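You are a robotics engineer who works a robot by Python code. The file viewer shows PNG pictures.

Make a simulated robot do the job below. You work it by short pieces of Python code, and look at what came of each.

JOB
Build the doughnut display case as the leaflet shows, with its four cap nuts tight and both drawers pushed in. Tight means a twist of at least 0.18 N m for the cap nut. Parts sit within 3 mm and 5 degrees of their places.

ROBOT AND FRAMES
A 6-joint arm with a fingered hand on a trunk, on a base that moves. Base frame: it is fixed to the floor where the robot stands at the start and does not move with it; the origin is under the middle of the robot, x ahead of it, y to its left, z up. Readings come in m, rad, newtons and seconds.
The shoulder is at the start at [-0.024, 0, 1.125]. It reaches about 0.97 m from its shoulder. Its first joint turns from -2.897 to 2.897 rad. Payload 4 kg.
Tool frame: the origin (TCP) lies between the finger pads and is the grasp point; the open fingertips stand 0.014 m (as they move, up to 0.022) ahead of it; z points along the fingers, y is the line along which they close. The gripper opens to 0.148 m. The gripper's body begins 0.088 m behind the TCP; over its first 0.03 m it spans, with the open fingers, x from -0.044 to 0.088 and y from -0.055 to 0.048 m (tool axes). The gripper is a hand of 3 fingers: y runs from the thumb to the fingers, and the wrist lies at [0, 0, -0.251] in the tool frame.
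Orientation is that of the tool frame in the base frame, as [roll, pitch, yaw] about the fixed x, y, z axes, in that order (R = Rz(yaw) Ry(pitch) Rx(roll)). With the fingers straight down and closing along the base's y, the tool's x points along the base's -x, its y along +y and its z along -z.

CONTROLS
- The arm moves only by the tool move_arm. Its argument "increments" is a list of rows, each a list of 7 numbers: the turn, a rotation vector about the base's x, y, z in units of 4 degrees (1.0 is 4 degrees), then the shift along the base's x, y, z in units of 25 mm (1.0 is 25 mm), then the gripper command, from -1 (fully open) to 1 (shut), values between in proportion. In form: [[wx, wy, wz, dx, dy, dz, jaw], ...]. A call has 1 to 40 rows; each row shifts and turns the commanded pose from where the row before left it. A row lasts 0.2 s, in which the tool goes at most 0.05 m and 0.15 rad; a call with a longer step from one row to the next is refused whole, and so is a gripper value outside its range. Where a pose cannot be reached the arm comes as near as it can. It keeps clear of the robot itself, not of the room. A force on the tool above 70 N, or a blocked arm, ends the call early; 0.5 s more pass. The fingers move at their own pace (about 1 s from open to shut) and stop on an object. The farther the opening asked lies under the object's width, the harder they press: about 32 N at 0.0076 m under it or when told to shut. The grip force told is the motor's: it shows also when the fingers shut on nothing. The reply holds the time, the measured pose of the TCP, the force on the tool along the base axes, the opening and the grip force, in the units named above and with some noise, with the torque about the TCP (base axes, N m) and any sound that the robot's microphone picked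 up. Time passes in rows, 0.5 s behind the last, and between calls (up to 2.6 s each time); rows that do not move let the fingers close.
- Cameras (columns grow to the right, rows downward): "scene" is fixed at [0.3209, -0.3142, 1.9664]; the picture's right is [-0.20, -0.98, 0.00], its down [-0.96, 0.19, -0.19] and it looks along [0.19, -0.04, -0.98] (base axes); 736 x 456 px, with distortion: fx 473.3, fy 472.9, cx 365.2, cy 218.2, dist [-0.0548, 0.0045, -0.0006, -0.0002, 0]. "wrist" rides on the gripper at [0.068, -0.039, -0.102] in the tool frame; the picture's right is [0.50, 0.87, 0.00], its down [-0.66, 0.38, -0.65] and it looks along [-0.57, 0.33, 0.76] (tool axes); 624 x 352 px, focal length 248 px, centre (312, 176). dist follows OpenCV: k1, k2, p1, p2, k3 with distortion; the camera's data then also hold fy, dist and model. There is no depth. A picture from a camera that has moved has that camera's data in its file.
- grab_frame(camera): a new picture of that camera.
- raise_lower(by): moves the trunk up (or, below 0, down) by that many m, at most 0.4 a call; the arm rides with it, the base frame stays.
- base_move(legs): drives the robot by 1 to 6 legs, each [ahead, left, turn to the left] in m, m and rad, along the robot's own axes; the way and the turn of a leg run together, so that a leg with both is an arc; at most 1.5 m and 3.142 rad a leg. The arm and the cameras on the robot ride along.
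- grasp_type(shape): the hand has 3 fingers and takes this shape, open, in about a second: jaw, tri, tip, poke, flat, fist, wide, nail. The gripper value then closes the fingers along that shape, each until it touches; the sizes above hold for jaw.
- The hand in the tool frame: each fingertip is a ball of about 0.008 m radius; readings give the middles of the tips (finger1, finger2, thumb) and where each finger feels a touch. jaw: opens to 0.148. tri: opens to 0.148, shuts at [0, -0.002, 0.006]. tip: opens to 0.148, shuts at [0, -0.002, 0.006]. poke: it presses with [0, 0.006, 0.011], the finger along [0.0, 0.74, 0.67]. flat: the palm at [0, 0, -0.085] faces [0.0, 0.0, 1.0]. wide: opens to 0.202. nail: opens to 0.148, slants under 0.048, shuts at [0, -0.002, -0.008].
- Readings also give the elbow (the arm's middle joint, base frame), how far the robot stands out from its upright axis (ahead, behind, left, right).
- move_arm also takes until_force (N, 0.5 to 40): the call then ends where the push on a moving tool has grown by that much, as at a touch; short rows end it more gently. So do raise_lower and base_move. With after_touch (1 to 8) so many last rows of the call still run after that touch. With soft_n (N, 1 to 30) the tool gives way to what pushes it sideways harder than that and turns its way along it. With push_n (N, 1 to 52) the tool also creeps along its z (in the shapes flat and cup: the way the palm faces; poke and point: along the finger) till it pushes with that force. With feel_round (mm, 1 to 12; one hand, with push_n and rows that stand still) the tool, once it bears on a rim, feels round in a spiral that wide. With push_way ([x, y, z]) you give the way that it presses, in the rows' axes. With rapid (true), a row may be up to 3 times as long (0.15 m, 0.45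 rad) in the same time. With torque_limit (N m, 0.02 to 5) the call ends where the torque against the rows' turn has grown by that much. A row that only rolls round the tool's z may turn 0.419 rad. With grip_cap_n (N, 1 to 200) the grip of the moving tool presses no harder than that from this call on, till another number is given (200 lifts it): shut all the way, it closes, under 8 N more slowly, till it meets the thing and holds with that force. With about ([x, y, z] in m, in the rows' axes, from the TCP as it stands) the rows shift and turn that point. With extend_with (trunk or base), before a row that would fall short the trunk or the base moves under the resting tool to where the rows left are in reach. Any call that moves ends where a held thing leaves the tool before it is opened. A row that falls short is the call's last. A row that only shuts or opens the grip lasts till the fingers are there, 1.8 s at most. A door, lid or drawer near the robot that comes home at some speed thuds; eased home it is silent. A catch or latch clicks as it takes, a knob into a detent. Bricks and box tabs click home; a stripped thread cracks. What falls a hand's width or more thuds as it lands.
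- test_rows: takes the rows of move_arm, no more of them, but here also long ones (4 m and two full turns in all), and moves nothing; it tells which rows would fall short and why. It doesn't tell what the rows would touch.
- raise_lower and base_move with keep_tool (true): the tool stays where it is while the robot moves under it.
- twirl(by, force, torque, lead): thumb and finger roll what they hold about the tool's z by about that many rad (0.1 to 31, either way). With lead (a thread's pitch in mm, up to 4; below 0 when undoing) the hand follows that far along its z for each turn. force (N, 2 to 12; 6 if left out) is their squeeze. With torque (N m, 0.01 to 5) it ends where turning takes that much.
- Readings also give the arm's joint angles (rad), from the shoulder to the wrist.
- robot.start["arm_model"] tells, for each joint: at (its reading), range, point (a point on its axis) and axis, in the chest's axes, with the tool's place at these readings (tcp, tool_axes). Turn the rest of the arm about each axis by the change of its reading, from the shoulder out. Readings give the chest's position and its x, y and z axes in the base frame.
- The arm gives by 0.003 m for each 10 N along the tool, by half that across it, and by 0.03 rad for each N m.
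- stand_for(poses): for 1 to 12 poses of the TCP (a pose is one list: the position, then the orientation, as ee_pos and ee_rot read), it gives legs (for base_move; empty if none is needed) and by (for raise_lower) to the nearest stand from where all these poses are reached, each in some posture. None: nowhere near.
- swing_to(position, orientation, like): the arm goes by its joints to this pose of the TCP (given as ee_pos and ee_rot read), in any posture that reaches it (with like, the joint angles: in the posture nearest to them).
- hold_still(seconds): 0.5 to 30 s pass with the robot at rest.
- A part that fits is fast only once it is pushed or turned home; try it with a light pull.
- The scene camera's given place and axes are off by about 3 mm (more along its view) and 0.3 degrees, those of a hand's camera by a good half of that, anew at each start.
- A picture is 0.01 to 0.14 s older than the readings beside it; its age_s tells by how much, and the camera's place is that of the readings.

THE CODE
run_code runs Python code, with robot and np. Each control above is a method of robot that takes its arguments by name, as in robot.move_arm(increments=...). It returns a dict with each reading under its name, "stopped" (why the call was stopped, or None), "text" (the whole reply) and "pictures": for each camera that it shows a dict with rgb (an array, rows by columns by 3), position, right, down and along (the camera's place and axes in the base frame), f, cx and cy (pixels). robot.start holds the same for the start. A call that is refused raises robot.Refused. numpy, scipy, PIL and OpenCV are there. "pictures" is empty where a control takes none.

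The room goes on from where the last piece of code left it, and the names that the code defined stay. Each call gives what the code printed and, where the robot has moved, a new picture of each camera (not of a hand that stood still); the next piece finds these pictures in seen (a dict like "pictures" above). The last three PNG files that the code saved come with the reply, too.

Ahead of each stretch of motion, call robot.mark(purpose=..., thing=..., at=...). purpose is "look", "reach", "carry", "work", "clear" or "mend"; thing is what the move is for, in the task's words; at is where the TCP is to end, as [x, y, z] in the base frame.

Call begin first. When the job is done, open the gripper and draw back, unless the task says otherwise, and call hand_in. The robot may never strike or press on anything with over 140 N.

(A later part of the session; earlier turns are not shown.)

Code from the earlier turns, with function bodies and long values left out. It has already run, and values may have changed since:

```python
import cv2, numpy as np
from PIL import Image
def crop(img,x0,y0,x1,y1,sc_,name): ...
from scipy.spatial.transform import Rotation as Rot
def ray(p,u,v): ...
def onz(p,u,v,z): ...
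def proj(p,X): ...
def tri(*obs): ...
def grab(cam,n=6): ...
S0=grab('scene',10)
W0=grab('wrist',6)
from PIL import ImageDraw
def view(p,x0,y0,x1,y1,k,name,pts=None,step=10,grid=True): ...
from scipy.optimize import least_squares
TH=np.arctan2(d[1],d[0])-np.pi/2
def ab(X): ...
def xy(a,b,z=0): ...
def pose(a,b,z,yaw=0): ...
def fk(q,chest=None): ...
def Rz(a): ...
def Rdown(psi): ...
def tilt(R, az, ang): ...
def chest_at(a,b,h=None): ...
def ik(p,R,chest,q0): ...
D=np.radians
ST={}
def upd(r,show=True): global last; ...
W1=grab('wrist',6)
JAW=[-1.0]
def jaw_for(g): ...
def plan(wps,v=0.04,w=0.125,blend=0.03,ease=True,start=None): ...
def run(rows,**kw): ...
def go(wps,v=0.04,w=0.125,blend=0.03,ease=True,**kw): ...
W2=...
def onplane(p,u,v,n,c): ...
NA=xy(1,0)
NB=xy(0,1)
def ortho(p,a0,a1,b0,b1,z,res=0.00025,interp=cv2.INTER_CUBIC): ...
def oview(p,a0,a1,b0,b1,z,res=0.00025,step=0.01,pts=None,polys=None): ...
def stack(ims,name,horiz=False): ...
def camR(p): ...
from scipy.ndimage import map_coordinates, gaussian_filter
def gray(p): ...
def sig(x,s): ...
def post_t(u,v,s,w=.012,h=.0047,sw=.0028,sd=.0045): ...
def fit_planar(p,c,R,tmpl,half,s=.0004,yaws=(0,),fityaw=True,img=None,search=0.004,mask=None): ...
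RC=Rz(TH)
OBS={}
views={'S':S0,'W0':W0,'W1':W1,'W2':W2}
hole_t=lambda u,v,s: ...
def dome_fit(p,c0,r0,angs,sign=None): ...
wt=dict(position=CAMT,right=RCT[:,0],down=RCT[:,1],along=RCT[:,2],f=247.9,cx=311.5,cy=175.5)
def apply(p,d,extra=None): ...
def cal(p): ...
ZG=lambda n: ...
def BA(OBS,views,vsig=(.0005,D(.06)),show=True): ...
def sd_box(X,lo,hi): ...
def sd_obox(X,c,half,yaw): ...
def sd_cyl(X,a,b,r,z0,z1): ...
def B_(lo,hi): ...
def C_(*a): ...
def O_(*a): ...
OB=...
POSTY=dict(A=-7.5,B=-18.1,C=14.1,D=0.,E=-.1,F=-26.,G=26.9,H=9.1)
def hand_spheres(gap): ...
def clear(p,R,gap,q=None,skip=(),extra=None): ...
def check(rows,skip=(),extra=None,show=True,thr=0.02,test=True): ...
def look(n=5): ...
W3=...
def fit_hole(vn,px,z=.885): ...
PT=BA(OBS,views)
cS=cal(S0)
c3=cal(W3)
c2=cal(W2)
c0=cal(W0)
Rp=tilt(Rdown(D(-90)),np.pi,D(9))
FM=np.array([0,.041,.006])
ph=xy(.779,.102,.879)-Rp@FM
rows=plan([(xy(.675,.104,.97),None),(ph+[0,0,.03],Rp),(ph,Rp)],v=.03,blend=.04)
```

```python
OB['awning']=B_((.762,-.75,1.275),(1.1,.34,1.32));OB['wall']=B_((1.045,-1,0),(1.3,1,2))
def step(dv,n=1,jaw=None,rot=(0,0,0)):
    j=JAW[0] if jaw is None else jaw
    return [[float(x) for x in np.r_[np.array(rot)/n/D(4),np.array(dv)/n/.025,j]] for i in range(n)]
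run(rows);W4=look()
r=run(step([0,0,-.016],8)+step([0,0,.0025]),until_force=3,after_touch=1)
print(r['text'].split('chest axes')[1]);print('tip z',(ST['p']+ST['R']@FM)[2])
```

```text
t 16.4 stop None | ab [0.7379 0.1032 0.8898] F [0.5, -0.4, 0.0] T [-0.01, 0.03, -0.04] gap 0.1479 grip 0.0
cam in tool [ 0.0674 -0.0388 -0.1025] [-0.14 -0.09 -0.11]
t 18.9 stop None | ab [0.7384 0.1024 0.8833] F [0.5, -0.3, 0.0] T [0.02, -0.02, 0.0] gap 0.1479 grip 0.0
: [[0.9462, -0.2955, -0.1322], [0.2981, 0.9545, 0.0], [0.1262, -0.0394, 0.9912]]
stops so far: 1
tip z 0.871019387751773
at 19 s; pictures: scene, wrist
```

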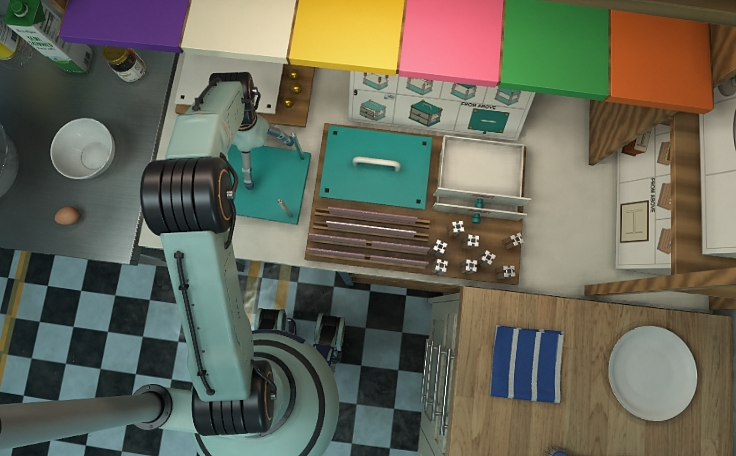

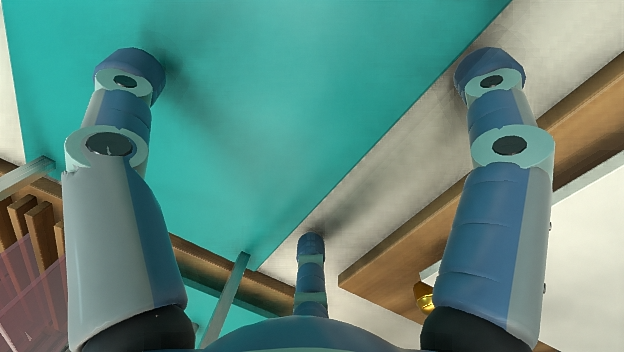

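```python
print(r['text'])
robot.mark(purpose='work',thing='base of the display case',at=list(ST['p']+xy(-.046,0)))
r=run(step(xy(-.046,0),10),until_force=20);print(r['text'])
```

```text
clock: 18.9
ee_pos: [0.7335, -0.1332, 0.8833]
ee_rot: [-2.986, -0.009, 1.253]
ft_force: [0.5, -0.3, 0.0]
ft_torque: [0.02, -0.02, 0.0]
finger_gap: 0.1479
gripper_force: 0.0
shape: jaw
fingertips: [[0.071, 0.0408, 0.0059], [-0.0706, 0.0411, 0.006], [0.0005, -0.0821, 0.0059]]
joint angles: [-0.166, 0.672, 0.0, 1.593, 0.019, 0.897, 0.169]
elbow: [0.5092, -0.1154, 1.3598]
joints allow a turn about the tool's z of: [2.793, -3.142]
a touch in row 7; it went on from row 9
trunk travel left (down, up): [-0.275, 0.042]
robot x, y, heading: [0.2406, -0.0776, -0.302]
stands out: [0.578, 0.278, 0.36, 0.26]
chest position: [0.1899, -0.0601, 1.131]
chest axes: [[0.9462, -0.2955, -0.1322], [0.2981, 0.9545, 0.0], [0.1262, -0.0394, 0.9912]]
stops so far: 1
t 21.4 stop None | ab [0.6959 0.1033 0.8838] F [7.3, -1.2, -1.0] T [-0.02, -0.05, -0.11] gap 0.1478 grip 0.0
clock: 21.4
ee_pos: [0.6934, -0.1191, 0.8838]
ee_rot: [-2.988, -0.009, 1.253]
ft_force: [7.3, -1.2, -1.0]
ft_torque: [-0.02, -0.05, -0.11]
finger_gap: 0.1478
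gripper_force: 0.0
shape: jaw
fingertips: [[0.0716, 0.0397, 0.0057], [-0.0706, 0.0411, 0.006], [0.0005, -0.0821, 0.0059]]
touch: [[0.0702, 0.0339, 0.0055], [-0.0707, 0.0348, 0.0061], -]
joint angles: [-0.18, 0.585, 0.0, 1.775, 0.019, 0.799, 0.182]
elbow: [0.4899, -0.11, 1.3794]
joints allow a turn about the tool's z of: [2.793, -3.142]
trunk travel left (down, up): [-0.275, 0.042]
robot x, y, heading: [0.2406, -0.0776, -0.302]
stands out: [0.535, 0.277, 0.36, 0.26]
chest position: [0.1898, -0.0611, 1.1292]
chest axes: [[0.9461, -0.2954, -0.1329], [0.2981, 0.9545, -0.0001], [0.1269, -0.0395, 0.9911]]
stops so far: 1
at 21 s; pictures: scene, wrist
```

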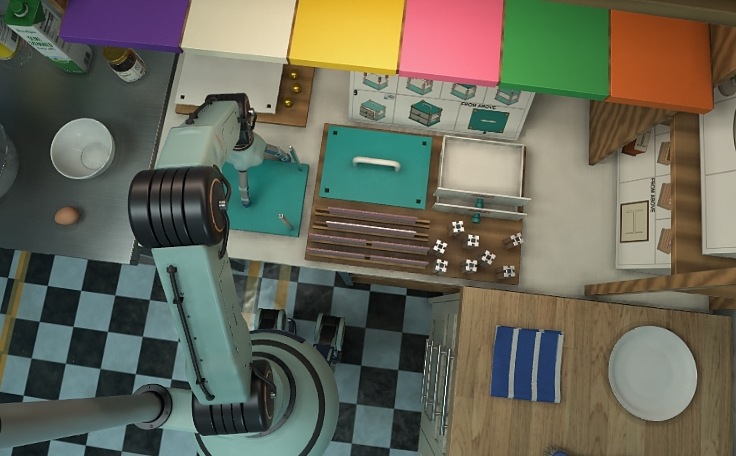

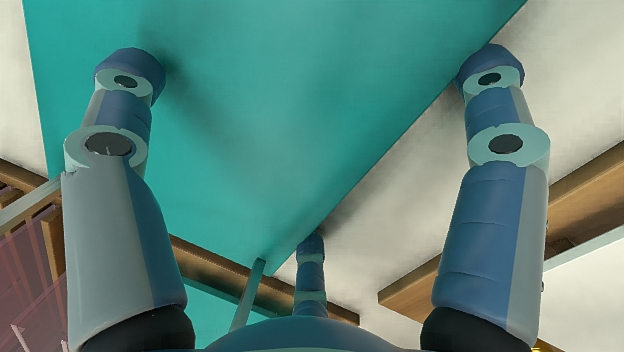

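```python
r=run(step(xy(-.008,0),2)+step(xy(.007,0,.002),1),until_force=15)
Sx=grab('scene',6);cx_=cal(Sx)
def post_pose(k): return ab(PT['post'+k])
for k in POSTY: P=post_pose(k);OB['post'+k]=O_((P[0],P[1],.9026),(.012,.012,.036),D(POSTY[k]))
OB['rack']=B_((.508,-.332,.85),(.625,-.04,.94));OB['dfronts']=B_((.645,-.535,.85),(.655,-.32,.94));OB['dfront2']=B_((.67,-.535,.85),(.68,-.32,.968))
def grasp_opts(k,gone,gap=.045):
    P=post_pose(k);out=[]
    for m in range(-3,1):
        psi=D(POSTY[k]+90*m);R=Rdown(psi);p=xy(*P)+R@np.array([0,.003,0])+[0,0,.005]
        c=clear(p,R,gap,None,skip=['post'+g for g in gone]+['post'+k]);kk=min(c,key=lambda x:c[x][0])
        out.append((round(np.degrees(psi)),round(c[kk][0]*1000),kk))
    return out
for k in POSTY: print(k,grasp_opts(k,[]))
```

```text
t 22.6 stop None | ab [0.6929 0.1013 0.8838] F [3.6, 0.3, -1.9] T [0.07, -0.01, 0.01] gap 0.1475 grip 0.1
A [(-278, -8, 'postB'), (-188, -15, 'rack'), (-98, -13, 'rack'), (-7, -9, 'postB')]
B [(-288, -19, 'rack'), (-198, -19, 'rack'), (-108, -14, 'rack'), (-18, -19, 'rack')]
C [(-256, -7, 'postD'), (-166, -11, 'postD'), (-76, 0, 'knobs'), (14, -5, 'knobs')]
D [(-270, -8, 'postF'), (-180, -6, 'postF'), (-90, -12, 'postC'), (0, -5, 'postC')]
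E [(-270, 1, 'postD'), (-180, -4, 'postF'), (-90, -14, 'postF'), (0, 0, 'postF')]
F [(-296, -5, 'postE'), (-206, -2, 'postD'), (-116, -3, 'postD'), (-26, -13, 'postE')]
G [(-243, 10, 'dfronts'), (-153, 3, 'dfronts'), (-63, 7, 'dfronts'), (27, 11, 'postH')]
H [(-261, 17, 'postG'), (-171, 8, 'postF'), (-81, -4, 'postF'), (9, -2, 'postF')]
at 23 s; pictures: scene, wrist
```

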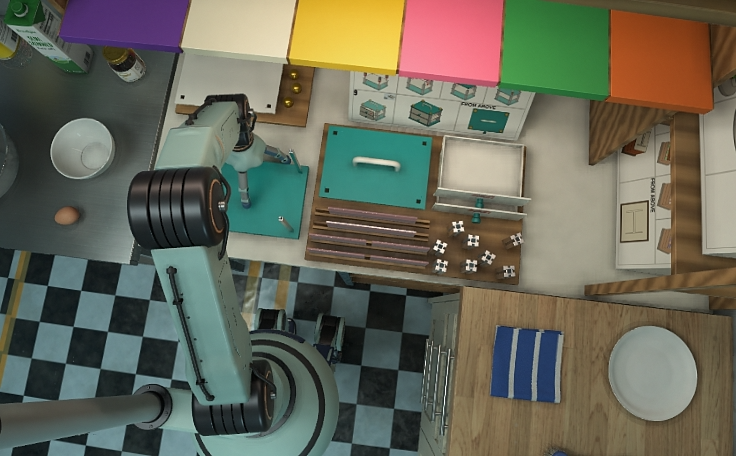

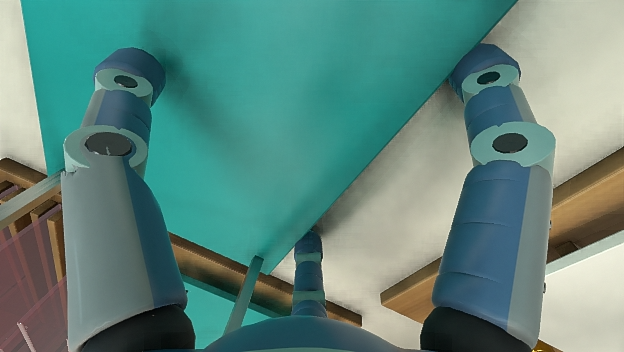

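```python
print(r['text'].split('joint angles')[0])
view(Sx,255,140,320,245,10,'a.png')
stack([oview(cS,.49,.66,-.36,-.02,.936,0.0003),oview(cal(W1),.49,.66,-.36,-.02,.936,0.0003)],'b.png')
```

```text
clock: 22.6
ee_pos: [0.6899, -0.1201, 0.8838]
ee_rot: [-2.982, -0.007, 1.254]
ft_force: [3.6, 0.3, -1.9]
ft_torque: [0.07, -0.01, 0.01]
finger_gap: 0.1475
gripper_force: 0.1
shape: jaw
fingertips: [[0.0711, 0.0372, 0.0063], [-0.0707, 0.0394, 0.0059], [0.0005, -0.0821, 0.0059]]
touch: [[0.0714, 0.031, 0.0069], [-0.0707, 0.0322, 0.0084], -]
at 23 s; pictures: a.png, b.png
```

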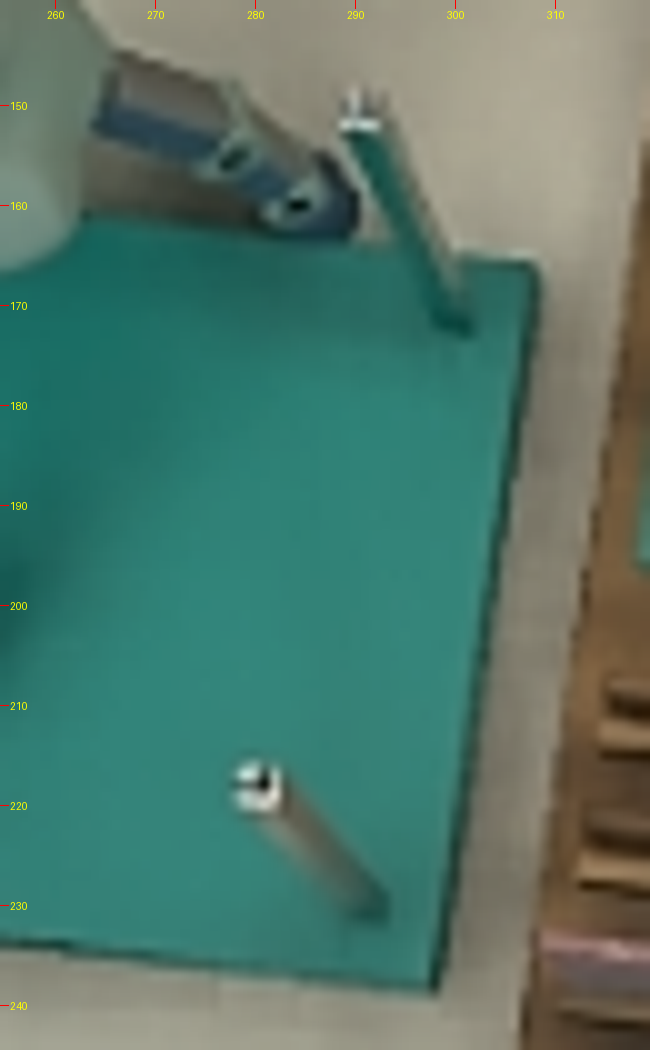

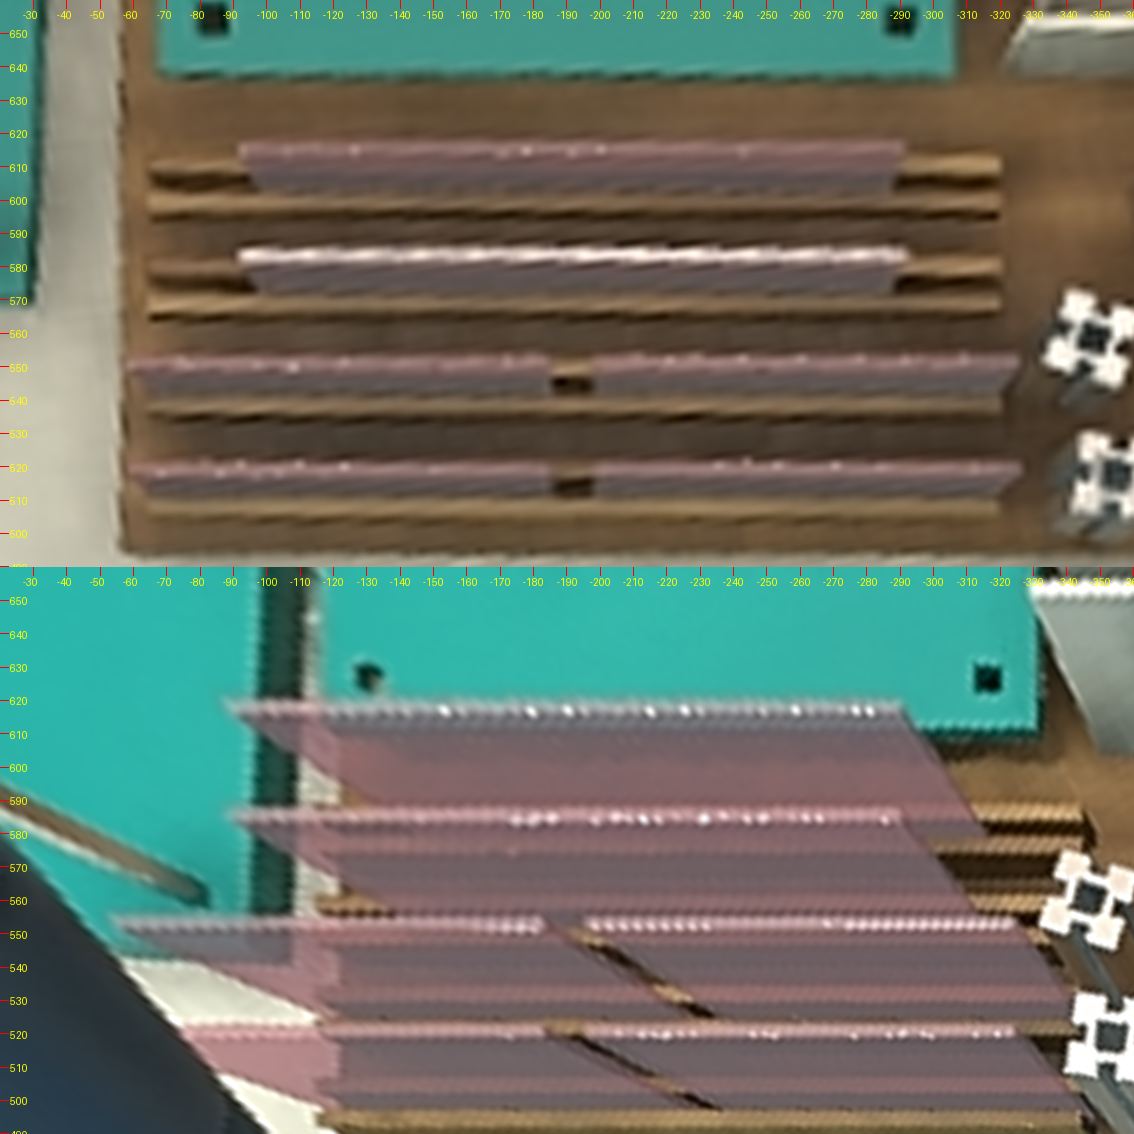

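```python
for n,q,z in [('BR foot',(299.7,171.3),.872),('FR foot',(291,229.8),.872),('BR tip',(290.3,150),1.036),('FR tip',(279.8,217.7),1.036),('cFR',(298,238.7),.872),('cBR',(308,165.7),.872)]: print(n,ab(onz(cx_,*q,z)))
OB.pop('rack')
PANES={'L2':(.615,-.192,.1005),'L1':(.583,-.192,.1005),'s3':(.551,-.1215,.0645),'s4':(.551,-.262,.0645),'s1':(.519,-.1215,.0645),'s2':(.519,-.262,.0645)}
for k,(a,b,h) in PANES.items(): OB['pane'+k]=B_((a-.002,b-h,.86),(a+.002,b+h,.938))
OB['knobs']=B_((.627,-.437,.88),(.655,-.417,.91));OB['knob2']=B_((.65,-.437,.91),(.68,-.417,.94))
def grasp_opts(k,gone,gap=.042):
    P=post_pose(k);out=[]
    for m in range(-3,1):
        psi=D(POSTY[k]+90*m);R=Rdown(psi);p=xy(*P)+R@np.array([0,.003,0])+[0,0,.005]
        c=clear(p,R,gap,None,skip=gone+['post'+k]);kk=min(c,key=lambda x:c[x][0])
        out.append((round(np.degrees(psi)),round(c[kk][0]*1000),kk))
    return out
gone=[]
for k in 'HGFEDCAB':
    if len(gone)==4: gone+=['panes2','panes4','paneL1']
    print(k,grasp_opts(k,gone));gone.append('post'+k)
```

```text
BR foot [ 0.708  -0.0064  0.872 ]
FR foot [ 0.5644 -0.007   0.872 ]
BR tip [ 0.7051 -0.0092  1.036 ]
FR tip [ 0.5618 -0.0097  1.036 ]
cFR [ 0.5455 -0.0264  0.872 ]
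cBR [ 0.7242 -0.0242  0.872 ]
H [(-261, 17, 'postF'), (-171, 8, 'postF'), (-81, -3, 'postF'), (9, -1, 'postF')]
G [(-243, 11, 'dfronts'), (-153, 4, 'dfronts'), (-63, 8, 'dfronts'), (27, 22, 'dfronts')]
F [(-296, -5, 'postE'), (-206, -1, 'postD'), (-116, -3, 'postD'), (-26, -12, 'postE')]
E [(-270, 3, 'postD'), (-180, 7, 'postD'), (-90, 19, 'postA'), (0, 7, 'postD')]
D [(-270, 13, 'postC'), (-180, 6, 'postC'), (-90, -11, 'postC'), (0, -5, 'postC')]
C [(-256, -2, 'dfronts'), (-166, -5, 'dfronts'), (-76, 2, 'dfronts'), (14, 2, 'postB')]
A [(-278, -8, 'postB'), (-188, 10, 'postB'), (-98, 2, 'postB'), (-7, -8, 'postB')]
B [(-288, 44, 'dfronts'), (-198, 40, 'paneL2'), (-108, 30, 'paneL2'), (-18, 38, 'paneL2')]
at 23 s; pictures: none, as the robot has not moved
```

```python
import itertools
CL={}
for k in POSTY:
    P=post_pose(k)
    for m in range(-3,1):
        psi=D(POSTY[k]+90*m)
        if not D(-300)<psi<D(15): continue
        R=Rdown(psi);p=xy(*P)+R@np.array([0,.003,0])+[0,0,.005]
        CL[k,round(np.degrees(psi))]={o:v[0] for o,v in clear(p,R,.042,None,skip=['post'+k]).items() if v[0]<.02}
def best(k,gone):
    o=[(min([v for n,v in c.items() if n not in gone]+[.012])-1e-5*abs(ps+110),ps) for (kk,ps),c in CL.items() if kk==k];return max(o)
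from functools import lru_cache
@lru_cache(None)
def dp(done):
    if len(done)==8: return (1,0,())
    gone={'post'+k for k in done}|({'panes2','panes4','paneL1'} if len(done)>=4 else set());res=[]
    for k in POSTY:
        if k in done: continue
        c,ps=best(k,gone);m,s_,seq=dp(done|frozenset(k));res.append((round(min(c,m),3),s_+c,((k,ps,round(c*1000)),)+seq))
    return max(res)
print(dp(frozenset()))
```

```text
(0.001, 0.07339862171227565, (('G', -243, 9), ('C', -76, 1), ('D', 0, 6), ('F', -206, 11), ('H', -81, 12), ('E', -90, 12), ('B', -18, 11), ('A', -98, 12)))
at 23 s; pictures: none, as the robot has not moved
```

```python
OB['dfronts']=B_((.650,-.535,.85),(.657,-.32,.94))
OB['base']=O_((.635,.10,.866),(.09,.126,.006),0)
ROD=dict(FL=np.array([.562,.207]),FR=np.array([.562,-.009]),BL=np.array([.706,.207]),BR=np.array([.706,-.009]))
for k,(a,b) in ROD.items(): OB['rod'+k]=C_(a,b,.0055,.85,1.037)
GP=.042
def post_grasp(k,psi,dz):
    R=Rdown(D(psi));return xy(*post_pose(k))+R@np.array([0,.003,0])+[0,0,dz],R
pg,Rg=post_grasp('G',POSTY['G']-90,.035)
p0=ST['p']
rows=step(xy(.006,0,.001))
st=(p0+xy(.006,0,.001),ST['R'])
rows2=plan([(st[0]+[0,0,.03],None),(xy(.645,.10,1.0),Rdown(D(-90)),jaw_for(.10)),(xy(.635,.07,1.09),None,jaw_for(.08)),(xy(.61,-.12,1.09),None),(pg+[0,0,.05],Rg,jaw_for(GP)),(pg,Rg)],blend=.05,start=st)
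plan.poses=[st]+plan.poses;rows=rows+rows2
check(rows)
```

```text
rows 25 ik 0.0 q [ 0.99  0.78  0.    1.17  0.12  1.12 -1.49] step 0.14 | every row is in reach | near: {'counter': (2, 'f2', 0), 'base': (1, 'f1', 0), 'postG': (17, 'th', 24)}
at 23 s; pictures: scene, wrist
```

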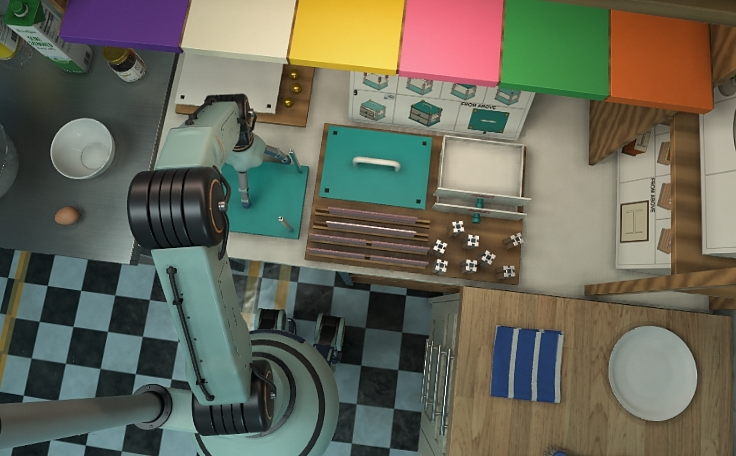

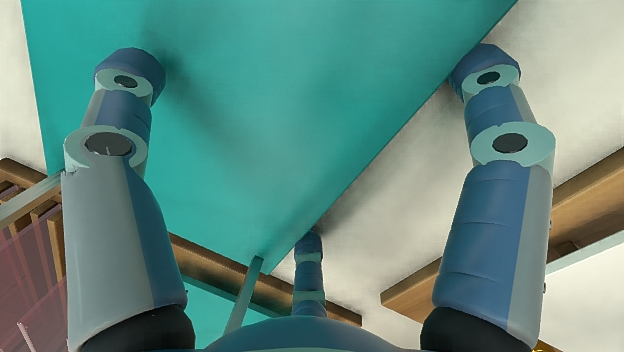

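```python
robot.mark(purpose='reach',thing='first post',at=list(pg))
r=run(rows);print(r['text'].split('joint angles')[0]);W5=look();S1=grab('scene',8)
print('target',ab(pg),'rot err',np.degrees(Rot.from_matrix(ST['R']@Rg.T).as_rotvec()))
```

```text
t 28.1 stop None | ab [ 0.5973 -0.5139  0.973 ] F [1.1, 0.0, 0.0] T [0.0, 0.01, -0.01] gap 0.0425 grip 0.1
clock: 28.1
ee_pos: [0.407, -0.6747, 0.973]
ee_rot: [-3.141, -0.002, 1.717]
ft_force: [1.1, 0.0, 0.0]
ft_torque: [0.0, 0.01, -0.01]
finger_gap: 0.0425
gripper_force: 0.1
shape: jaw
fingertips: [[0.0252, 0.0136, 0.0057], [-0.0252, 0.0146, 0.0066], [0.0004, -0.0292, 0.0061]]

cam in tool [ 0.0686 -0.0398 -0.1022] [-0.31  0.08 -0.06]
target [ 0.5975 -0.5143  0.9736] rot err [ 0.1083  0.0506 -0.3331]
at 28 s; pictures: scene, wrist
```

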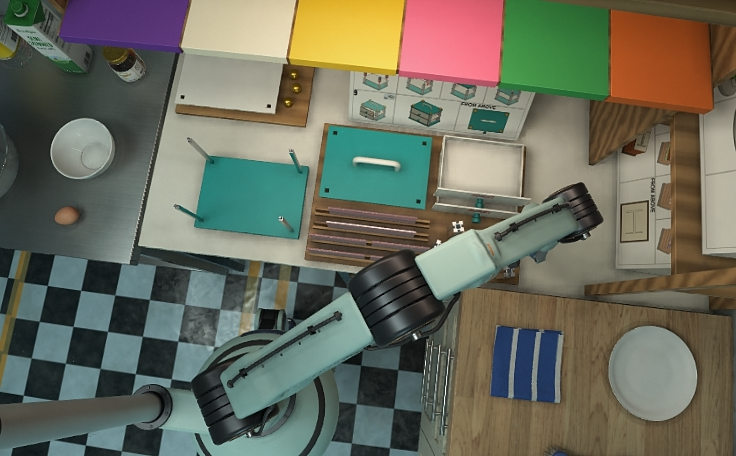

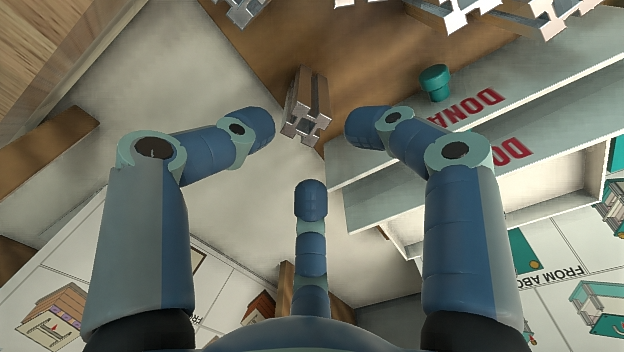

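```python
for q in [(152,147.5),(237,129),(275,126),(255,106)]: print(q,onplane(wt,*q,[1,0,0],.009),onplane(wt,*q,[1,0,0],0))
c5=cal(W5)
def post_poly(c,yaw,w=.012): return [(c[0]+w*(x*np.cos(yaw)-y*np.sin(yaw)),c[1]+w*(x*np.sin(yaw)+y*np.cos(yaw))) for x,y in((1,1),(-1,1),(-1,-1),(1,-1))]
P=post_pose('G')
stack([oview(c5,P[0]-.03,P[0]+.03,P[1]-.03,P[1]+.03,z,0.0001,polys=[post_poly(P,D(POSTY['G']))]) for z in(.9386,.866)],'a.png',True)
view(W5,230,50,390,230,7,'b.png')
```

```text
(152, 147.5) [ 0.009  -0.0594 -0.0408] [ 0.     -0.0625 -0.0316]
(237, 129) [ 0.009  -0.04   -0.0133] [ 0.     -0.0401  0.0001]
(275, 126) [ 0.009  -0.0251  0.0024] [ 0.     -0.0229  0.0181]
(255, 106) [ 0.009  -0.0368  0.0113] [ 0.     -0.0364  0.0285]
at 28 s; pictures: a.png, b.png
```

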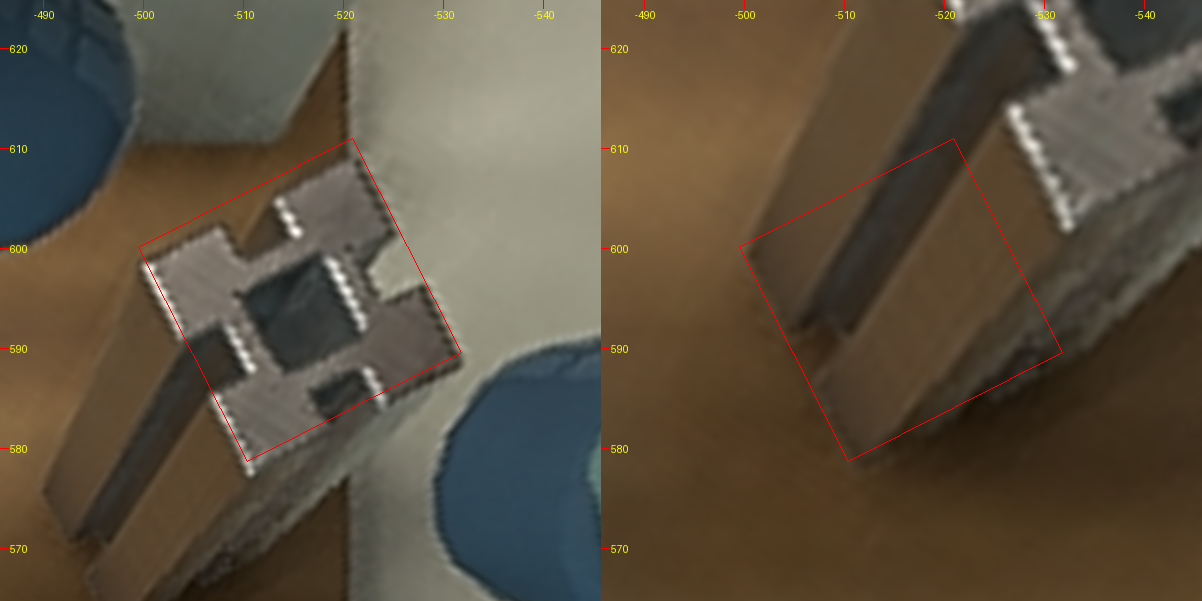

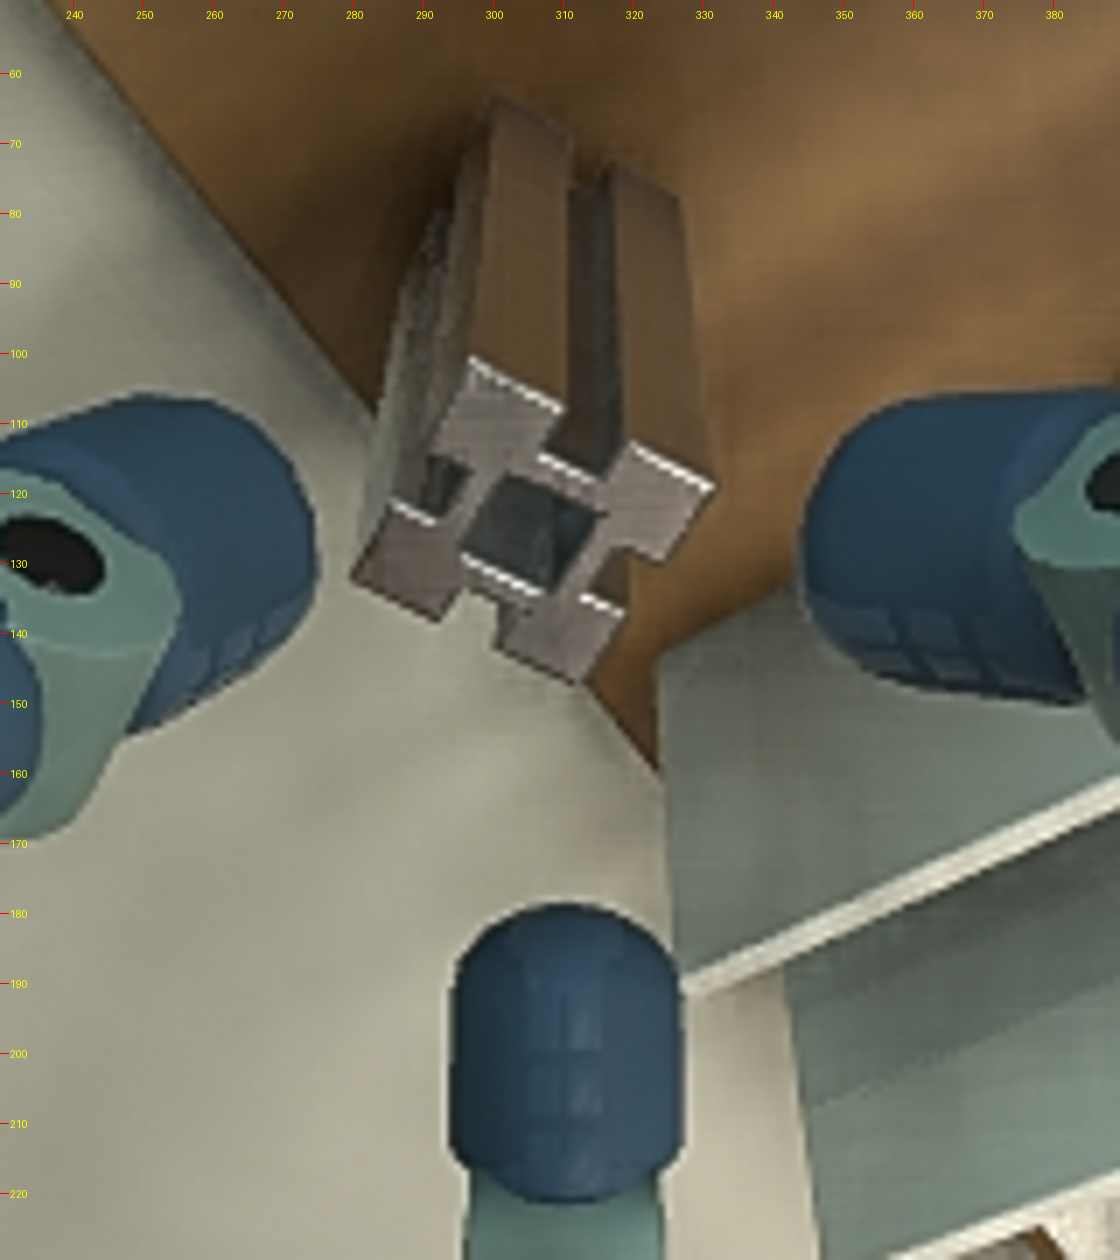

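```python
def hand_spheres(gap):
    r=gap/2+.008;rs=[.008,.0292,.082]
    mj=(np.interp(r,rs,[.050,.0594,.068]),np.interp(r,rs,[-.037,-.0408,-.045]));dj=(np.interp(r,rs,[.022,.040,.080]),np.interp(r,rs,[-.011,-.0133,-.015]))
    ch=np.array([[.038,-.09],mj,dj,[r,.006]]);S=[];N=[]
    for nm,az in(('f1',30),('f2',150),('th',270)):
        for i in range(3):
            for u in np.linspace(0,1,5):
                q=ch[i]*(1-u)+ch[i+1]*u;S.append([q[0]*np.cos(D(az)),q[0]*np.sin(D(az)),q[1],.010-.0015*u if i==2 else .0105]);N.append(nm)
    for az in range(0,360,30):
        for z in(-.098,-.115,-.135): S.append([.04*np.cos(D(az)),.04*np.sin(D(az)),z,.011]);N.append('body')
    S.append([0,0,-.097,.012]);N.append('palm')
    for z in(-.15,-.18,-.21): S.append([0,0,z,.037]);N.append('neck')
    S.append([0,0,-.251,.048]);N.append('wrist')
    S.append([.07,-.04,-.108,.019]);N.append('cam');S.append([.055,-.032,-.125,.019]);N.append('cam')
    return np.array(S),N
def edge_fit(pics,segs,p0,R0,prior_t,prior_r,rng=(3,2,1.5),step_px=1.5,draw=None,fingermask=True,k=6,minstr=4):
    """segs: (A,B) in object frame. pose = p0+dt, exp(dr)R0 with priors in world axes"""
    x=np.zeros(6);pr=np.r_[np.broadcast_to(prior_t,3),np.broadcast_to(prior_r,3)]
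    pose=lambda x:(p0+x[:3],Rot.from_rotvec(x[3:]).as_matrix()@R0)
    for rg in rng:
        p,R=pose(x);obs=[]
        for ip,pc in enumerate(pics):
            g=pc['rgbf'];H,W=g.shape[:2]
            for si,(A,B) in enumerate(segs[ip] if isinstance(segs,dict) else segs):
                A=np.array(A,float);B=np.array(B,float);ua,ub=proj(pc,[p+R@A,p+R@B]);L=np.linalg.norm(ub-ua)
                if L<2.5: continue
                n=np.array([-(ub-ua)[1],(ub-ua)[0]])/L;m=max(1,min(60,int((L-2)/step_px)))
                for t in (np.arange(m)+.5)/m*(1-2/L)+1/L:
                    X=A+(B-A)*t;u=proj(pc,p+R@X)
                    if not(4<u[0]<W-5 and 4<u[1]<H-5): continue
                    ds=np.arange(-rg-1,rg+1.01,.25);tt=(ub-ua)/L
                    I=np.mean([np.stack([map_coordinates(g[...,c],[u[1]+ds*n[1]+o*tt[1],u[0]+ds*n[0]+o*tt[0]],order=1) for c in range(3)],1) for o in(-.7,0,.7)],0)
                    if fingermask and 'dist' not in pc and np.any((I[:,2]>I[:,0]*1.55+4)&(I[:,2]>I[:,1]*1.18)): continue
                    gr=gaussian_filter(np.linalg.norm(np.gradient(I,axis=0),axis=1),1.5)*4;gw=gr*np.exp(-.5*(ds/(rg*1.2))**2);i=np.argmax(gw[4:-4])+4
                    while 1<i<len(ds)-2 and (gr[i+1]>gr[i] or gr[i-1]>gr[i]): i+=1 if gr[i+1]>gr[i] else -1
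                    if gr[i]<minstr or abs(ds[i])>rg: continue
                    den=gr[i-1]-2*gr[i]+gr[i+1];dd=ds[i]+(.125*(gr[i-1]-gr[i+1])/den if den<0 else 0)
                    obs.append((ip,X,n,u+n*dd,min(1,gr[i]/15)**.5))
        if len(obs)<5: print('too few edges');break
        IP=np.array([o[0] for o in obs]);XX=np.array([o[1] for o in obs]);NN=np.array([o[2] for o in obs]);UU=np.array([o[3] for o in obs]);WW=np.array([o[4] for o in obs])
        def f(x):
            p,R=pose(x);e=np.zeros(len(IP))
            for ip,pc in enumerate(pics):
                m=IP==ip
                if m.any(): e[m]=((np.atleast_2d(proj(pc,p+XX[m]@R.T))-UU[m])*NN[m]).sum(1)*WW[m]/.4
            return np.r_[e,x/pr]
        r_=least_squares(f,x,loss=lambda z:np.where(np.arange(len(z))<len(IP),[np.log1p(z),1/(1+z),-1/(1+z)**2],[z,np.ones_like(z),np.zeros_like(z)]),x_scale=np.r_[[.001]*3,[.01]*3]);x=r_.x
    p,R=pose(x)
    edge_fit.info=(len(obs),float(np.median(np.abs(r_.fun[:len(obs)]))*.4)) if len(obs)>=5 else (0,9)
    if draw: stack([draw_segs(pc,segs[ip] if isinstance(segs,dict) else segs,p,R,k) for ip,pc in enumerate(pics)],draw,True)
    return p,R
def draw_segs(pc,segs,p,R,k=6,pad=14):
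    U=np.array([[proj(pc,p+R@np.array(A)),proj(pc,p+R@np.array(B))] for A,B in segs]);H,W=pc['rgb'].shape[:2]
    x0,y0=np.maximum(U.reshape(-1,2).min(0)-pad,0).astype(int);x1,y1=np.minimum(U.reshape(-1,2).max(0)+pad,[W,H]).astype(int)
    k=min(k,1400/max(x1-x0,1),1100/max(y1-y0,1))
    im=Image.fromarray(pc['rgb'][y0:y1,x0:x1]).resize((int((x1-x0)*k),int((y1-y0)*k)),Image.BICUBIC);d=ImageDraw.Draw(im)
    for (A,B) in segs:
        pts=proj(pc,[p+R@(np.array(A)+(np.array(B)-np.array(A))*t) for t in np.linspace(0,1,6)]);d.line([tuple((q-[x0,y0]+.5)*k) for q in pts],fill=(255,0,0))
    return im
PH=.072
def post_segs(cam_obj,top=True,hole=True,bottom=True,w=.012,h=.0047,sw=.0028,sd=.0042):
    """object frame: origin at the middle of the top, z up"""
    S=[]
    for m in range(4):
        Q=Rz(m*np.pi/2);f=lambda *a:Q@np.array(a,float)
        if top:
            S+=[(f(w,sw,0),f(w,w,0)),(f(w,-sw,0),f(w,-w,0)),(f(w-sd,sw,0),f(w,sw,0)),(f(w-sd,-sw,0),f(w,-sw,0)),(f(w-sd,-sw,0),f(w-sd,sw,0))]
            if hole: S.append((f(h,-h,0),f(h,h,0)))
        if (Q.T@cam_obj)[0]>w+.004:
            for y in(-w,-sw,sw,w): S.append((f(w,y,-.003),f(w,y,-PH)))
            if bottom: S+=[(f(w,sw,-PH),f(w,w,-PH)),(f(w,-sw,-PH),f(w,-w,-PH))]
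    return S
def fit_post(pc,p0,R0,pt=(.002,.002,.0005),pr=(1e-4,1e-4,.05),draw=None,**kw):
    return edge_fit([pc],post_segs(R0.T@(pc['position']-p0),**kw),p0,R0,pt,pr,draw=draw)
yaw_of=lambda R:np.degrees(np.arctan2(R[1,0],R[0,0])-TH)
pp,PR=fit_post(c5,PT['postG'],Rz(TH+D(POSTY['G'])),draw='a.png');print(ab(pp),yaw_of(PR),edge_fit.info,post_pose('G'))
Rg=Rdown(D(yaw_of(PR)-90));pg=pp+Rg@np.array([0,.003,0]);pg[2]=.9386+.001
rows=plan([(pg,Rg)],v=.015);check(rows)
```

```text
[ 0.5936 -0.5161  0.9378] 27.16581409713656 (331, 0.224137738292329) [ 0.5948 -0.5156  0.9386]
rows 4 ik 0.0 q [ 0.98  0.82  0.    1.2   0.13  1.05 -1.5 ] step 0.03 | every row is in reach | near: {'dfronts': (14, 'f2', 3), 'postG': (5, 'f2', 3), 'dfront2': (19, 'f2', 3)}
at 28 s; pictures: scene, wrist, a.png
```

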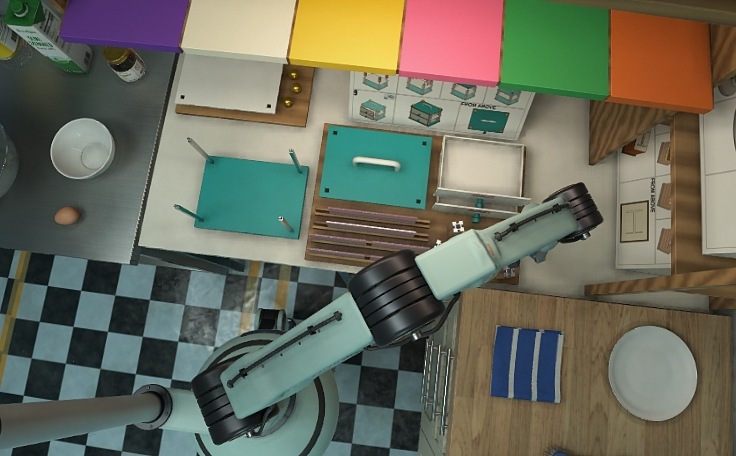

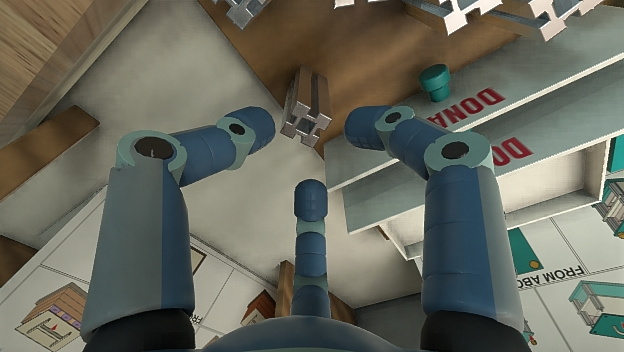

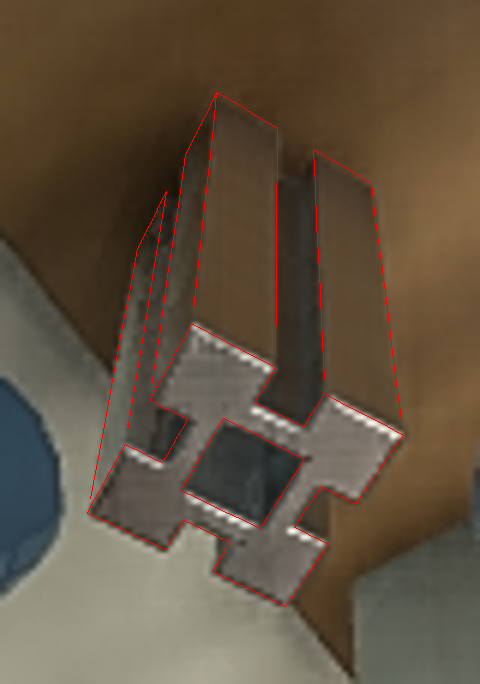

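```python
robot.mark(purpose='reach',thing='first post',at=list(pg))
r=run(rows+step([0,0,0],1,jaw=jaw_for(.012))+step([0,0,0],1,jaw=jaw_for(.012)),grip_cap_n=18);print(r['text'].split('joint angles')[0]);W6=look()
c6=cal(W6)
pp2,PR2=fit_post(c6,pp,PR,pt=(.002,.002,.0005),pr=(.03,.03,.08),draw='a.png')
def in_tool(p,R): return ST['R'].T@(p-ST['p']),ST['R'].T@R
print(ab(pp2),yaw_of(PR2),'axis',PR2[:,2]@RC,edge_fit.info,in_tool(pp2,PR2)[0])
view(W6,230,50,390,230,6,'b.png')
```

```text
t 30.3 stop None | ab [ 0.5957 -0.5153  0.9392] F [-0.6, 0.0, 0.0] T [-0.02, 0.03, -0.01] gap 0.0265 grip 18.4
clock: 30.3
ee_pos: [0.4051, -0.6755, 0.9392]
ee_rot: [3.141, -0.003, 1.735]
ft_force: [-0.6, 0.0, 0.0]
mean force: [0.4, -0.35, 0.05]
ft_torque: [-0.02, 0.03, -0.01]
finger_gap: 0.0265
gripper_force: 18.4
shape: jaw
fingertips: [[0.0166, 0.0073, 0.0049], [-0.0166, 0.0076, 0.0052], [-0.0002, -0.0155, 0.0031]]
touch: [[0.0121, 0.0075, 0.0047], [-0.0122, 0.008, 0.0053], [0.0003, -0.0119, 0.0026]]

cam in tool [ 0.0692 -0.0404 -0.1032] [-0.24 -0.02 -0.01]
[ 0.5924 -0.5175  0.9384] 31.411798673367265 axis [-0.0539 -0.0151  0.9984] (207, 0.41419016292889066) [-0.0004 -0.004   0.0008]
at 30 s; pictures: scene, wrist, a.png, b.png
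```

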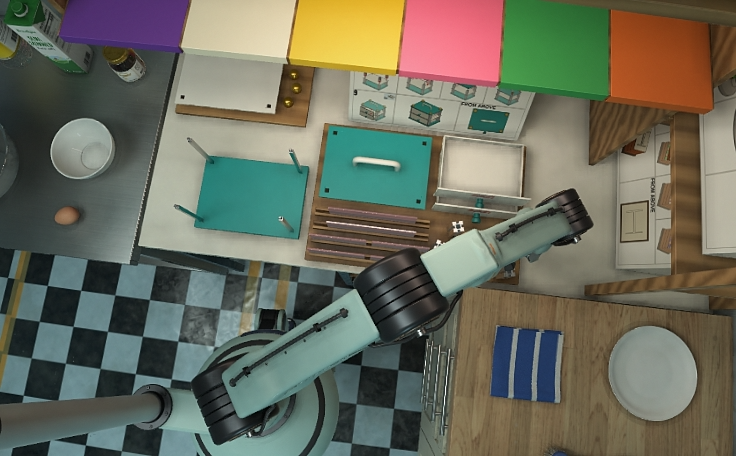

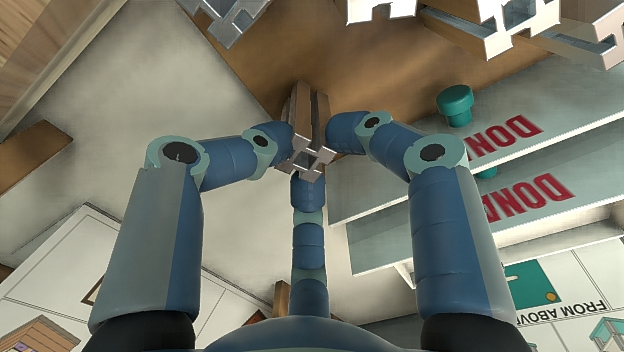

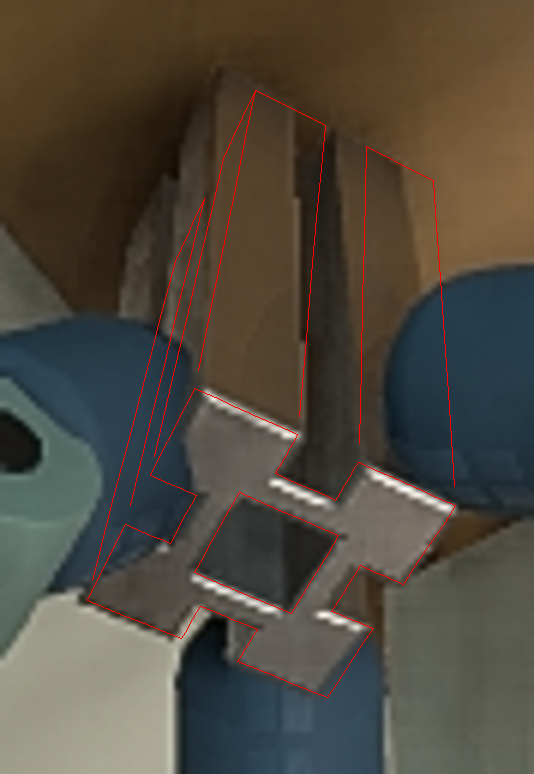

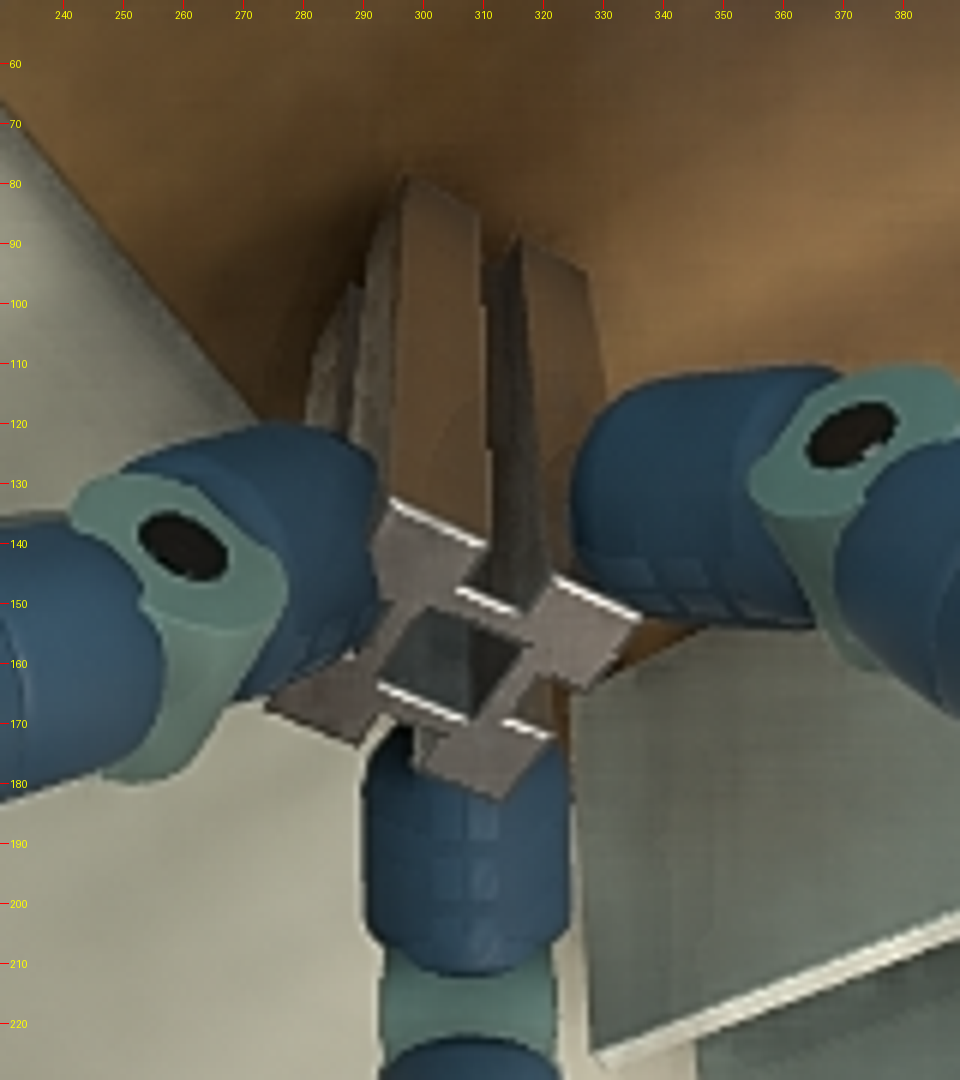

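```python
def edge_score(pc,segs,p,R,sm=1.0):
    key=('gm',sm)
    if key not in pc:
        g=gaussian_filter(np.log(pc['rgbf']+12),(sm,sm,0));gy,gx=np.gradient(g,axis=(0,1));pc[key]=(gx,gy)
        I=pc['rgbf'];pc['fm']=cv2.dilate(((I[...,2]>I[...,0]*1.55+4)&(I[...,2]>I[...,1]*1.18)).astype(np.uint8),np.ones((5,5),np.uint8))
    gx,gy=pc[key];S=np.array(segs,float);t=np.linspace(.08,.92,12)
    X=S[:,0,None]+(S[:,1]-S[:,0])[:,None]*t[None,:,None];U=proj(pc,p+X.reshape(-1,3)@R.T).reshape(len(S),-1,2)
    d=U[:,-1]-U[:,0];L=np.linalg.norm(d,axis=1)+1e-9;n=np.stack([-d[:,1],d[:,0]],1)/L[:,None];c=[U[...,1].ravel(),U[...,0].ravel()]
    v=np.stack([map_coordinates(gx[...,k],c,order=1).reshape(len(S),-1)*n[:,:1]+map_coordinates(gy[...,k],c,order=1).reshape(len(S),-1)*n[:,1:] for k in range(3)],-1)
    v=np.sqrt(np.minimum(np.linalg.norm(v,axis=-1),.2))
    if 'dist' not in pc: v=np.where(map_coordinates(pc['fm'],c,order=0).reshape(len(S),-1)>0,.15,v)
    return float((v.mean(1)*L).sum()/L.sum())
def fit_held_post(pc,p0,R0,draw=None,zs=.0005):
    co=R0.T@(pc['position']-p0);alls=post_segs(co);top=[s_ for s_ in alls if s_[0][2]==0 and s_[1][2]==0];low=[s_ for s_ in alls if s_[1][2]!=0]
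    best=max(((edge_score(pc,top,p0+[dx,dy,0],Rz(y)@R0),dx,dy,y) for dx in np.arange(-.003,.0031,.001) for dy in np.arange(-.003,.0031,.001) for y in D(np.arange(-8,9,4))))
    p,R=edge_fit([pc],top,p0+[best[1],best[2],0],Rz(best[3])@R0,(.002,.002,zs),(.005,.005,.08),rng=(2,1.5))
    best=max(((edge_score(pc,low,p,Rot.from_rotvec([x,y,0]).as_matrix()@R),x,y) for x in D(np.arange(-6,6.1,.75)) for y in D(np.arange(-6,6.1,.75))))
    return edge_fit([pc],alls,p,Rot.from_rotvec([best[1],best[2],0]).as_matrix()@R,(.001,.001,zs),(.02,.02,.04),rng=(1.5,1.2),draw=draw)
pp2,PR2=fit_held_post(c6,pp,PR,draw='a.png')
print(ab(pp2),yaw_of(PR2),'axis',PR2[:,2]@RC,edge_fit.info,in_tool(pp2,PR2)[0])
```

```text
[ 0.5914 -0.517   0.9398] 28.267689023113842 axis [0.0111 0.0197 0.9997] (344, 0.2640520766147682) [ 0.0005 -0.0046 -0.0006]
at 30 s; pictures: a.png
```

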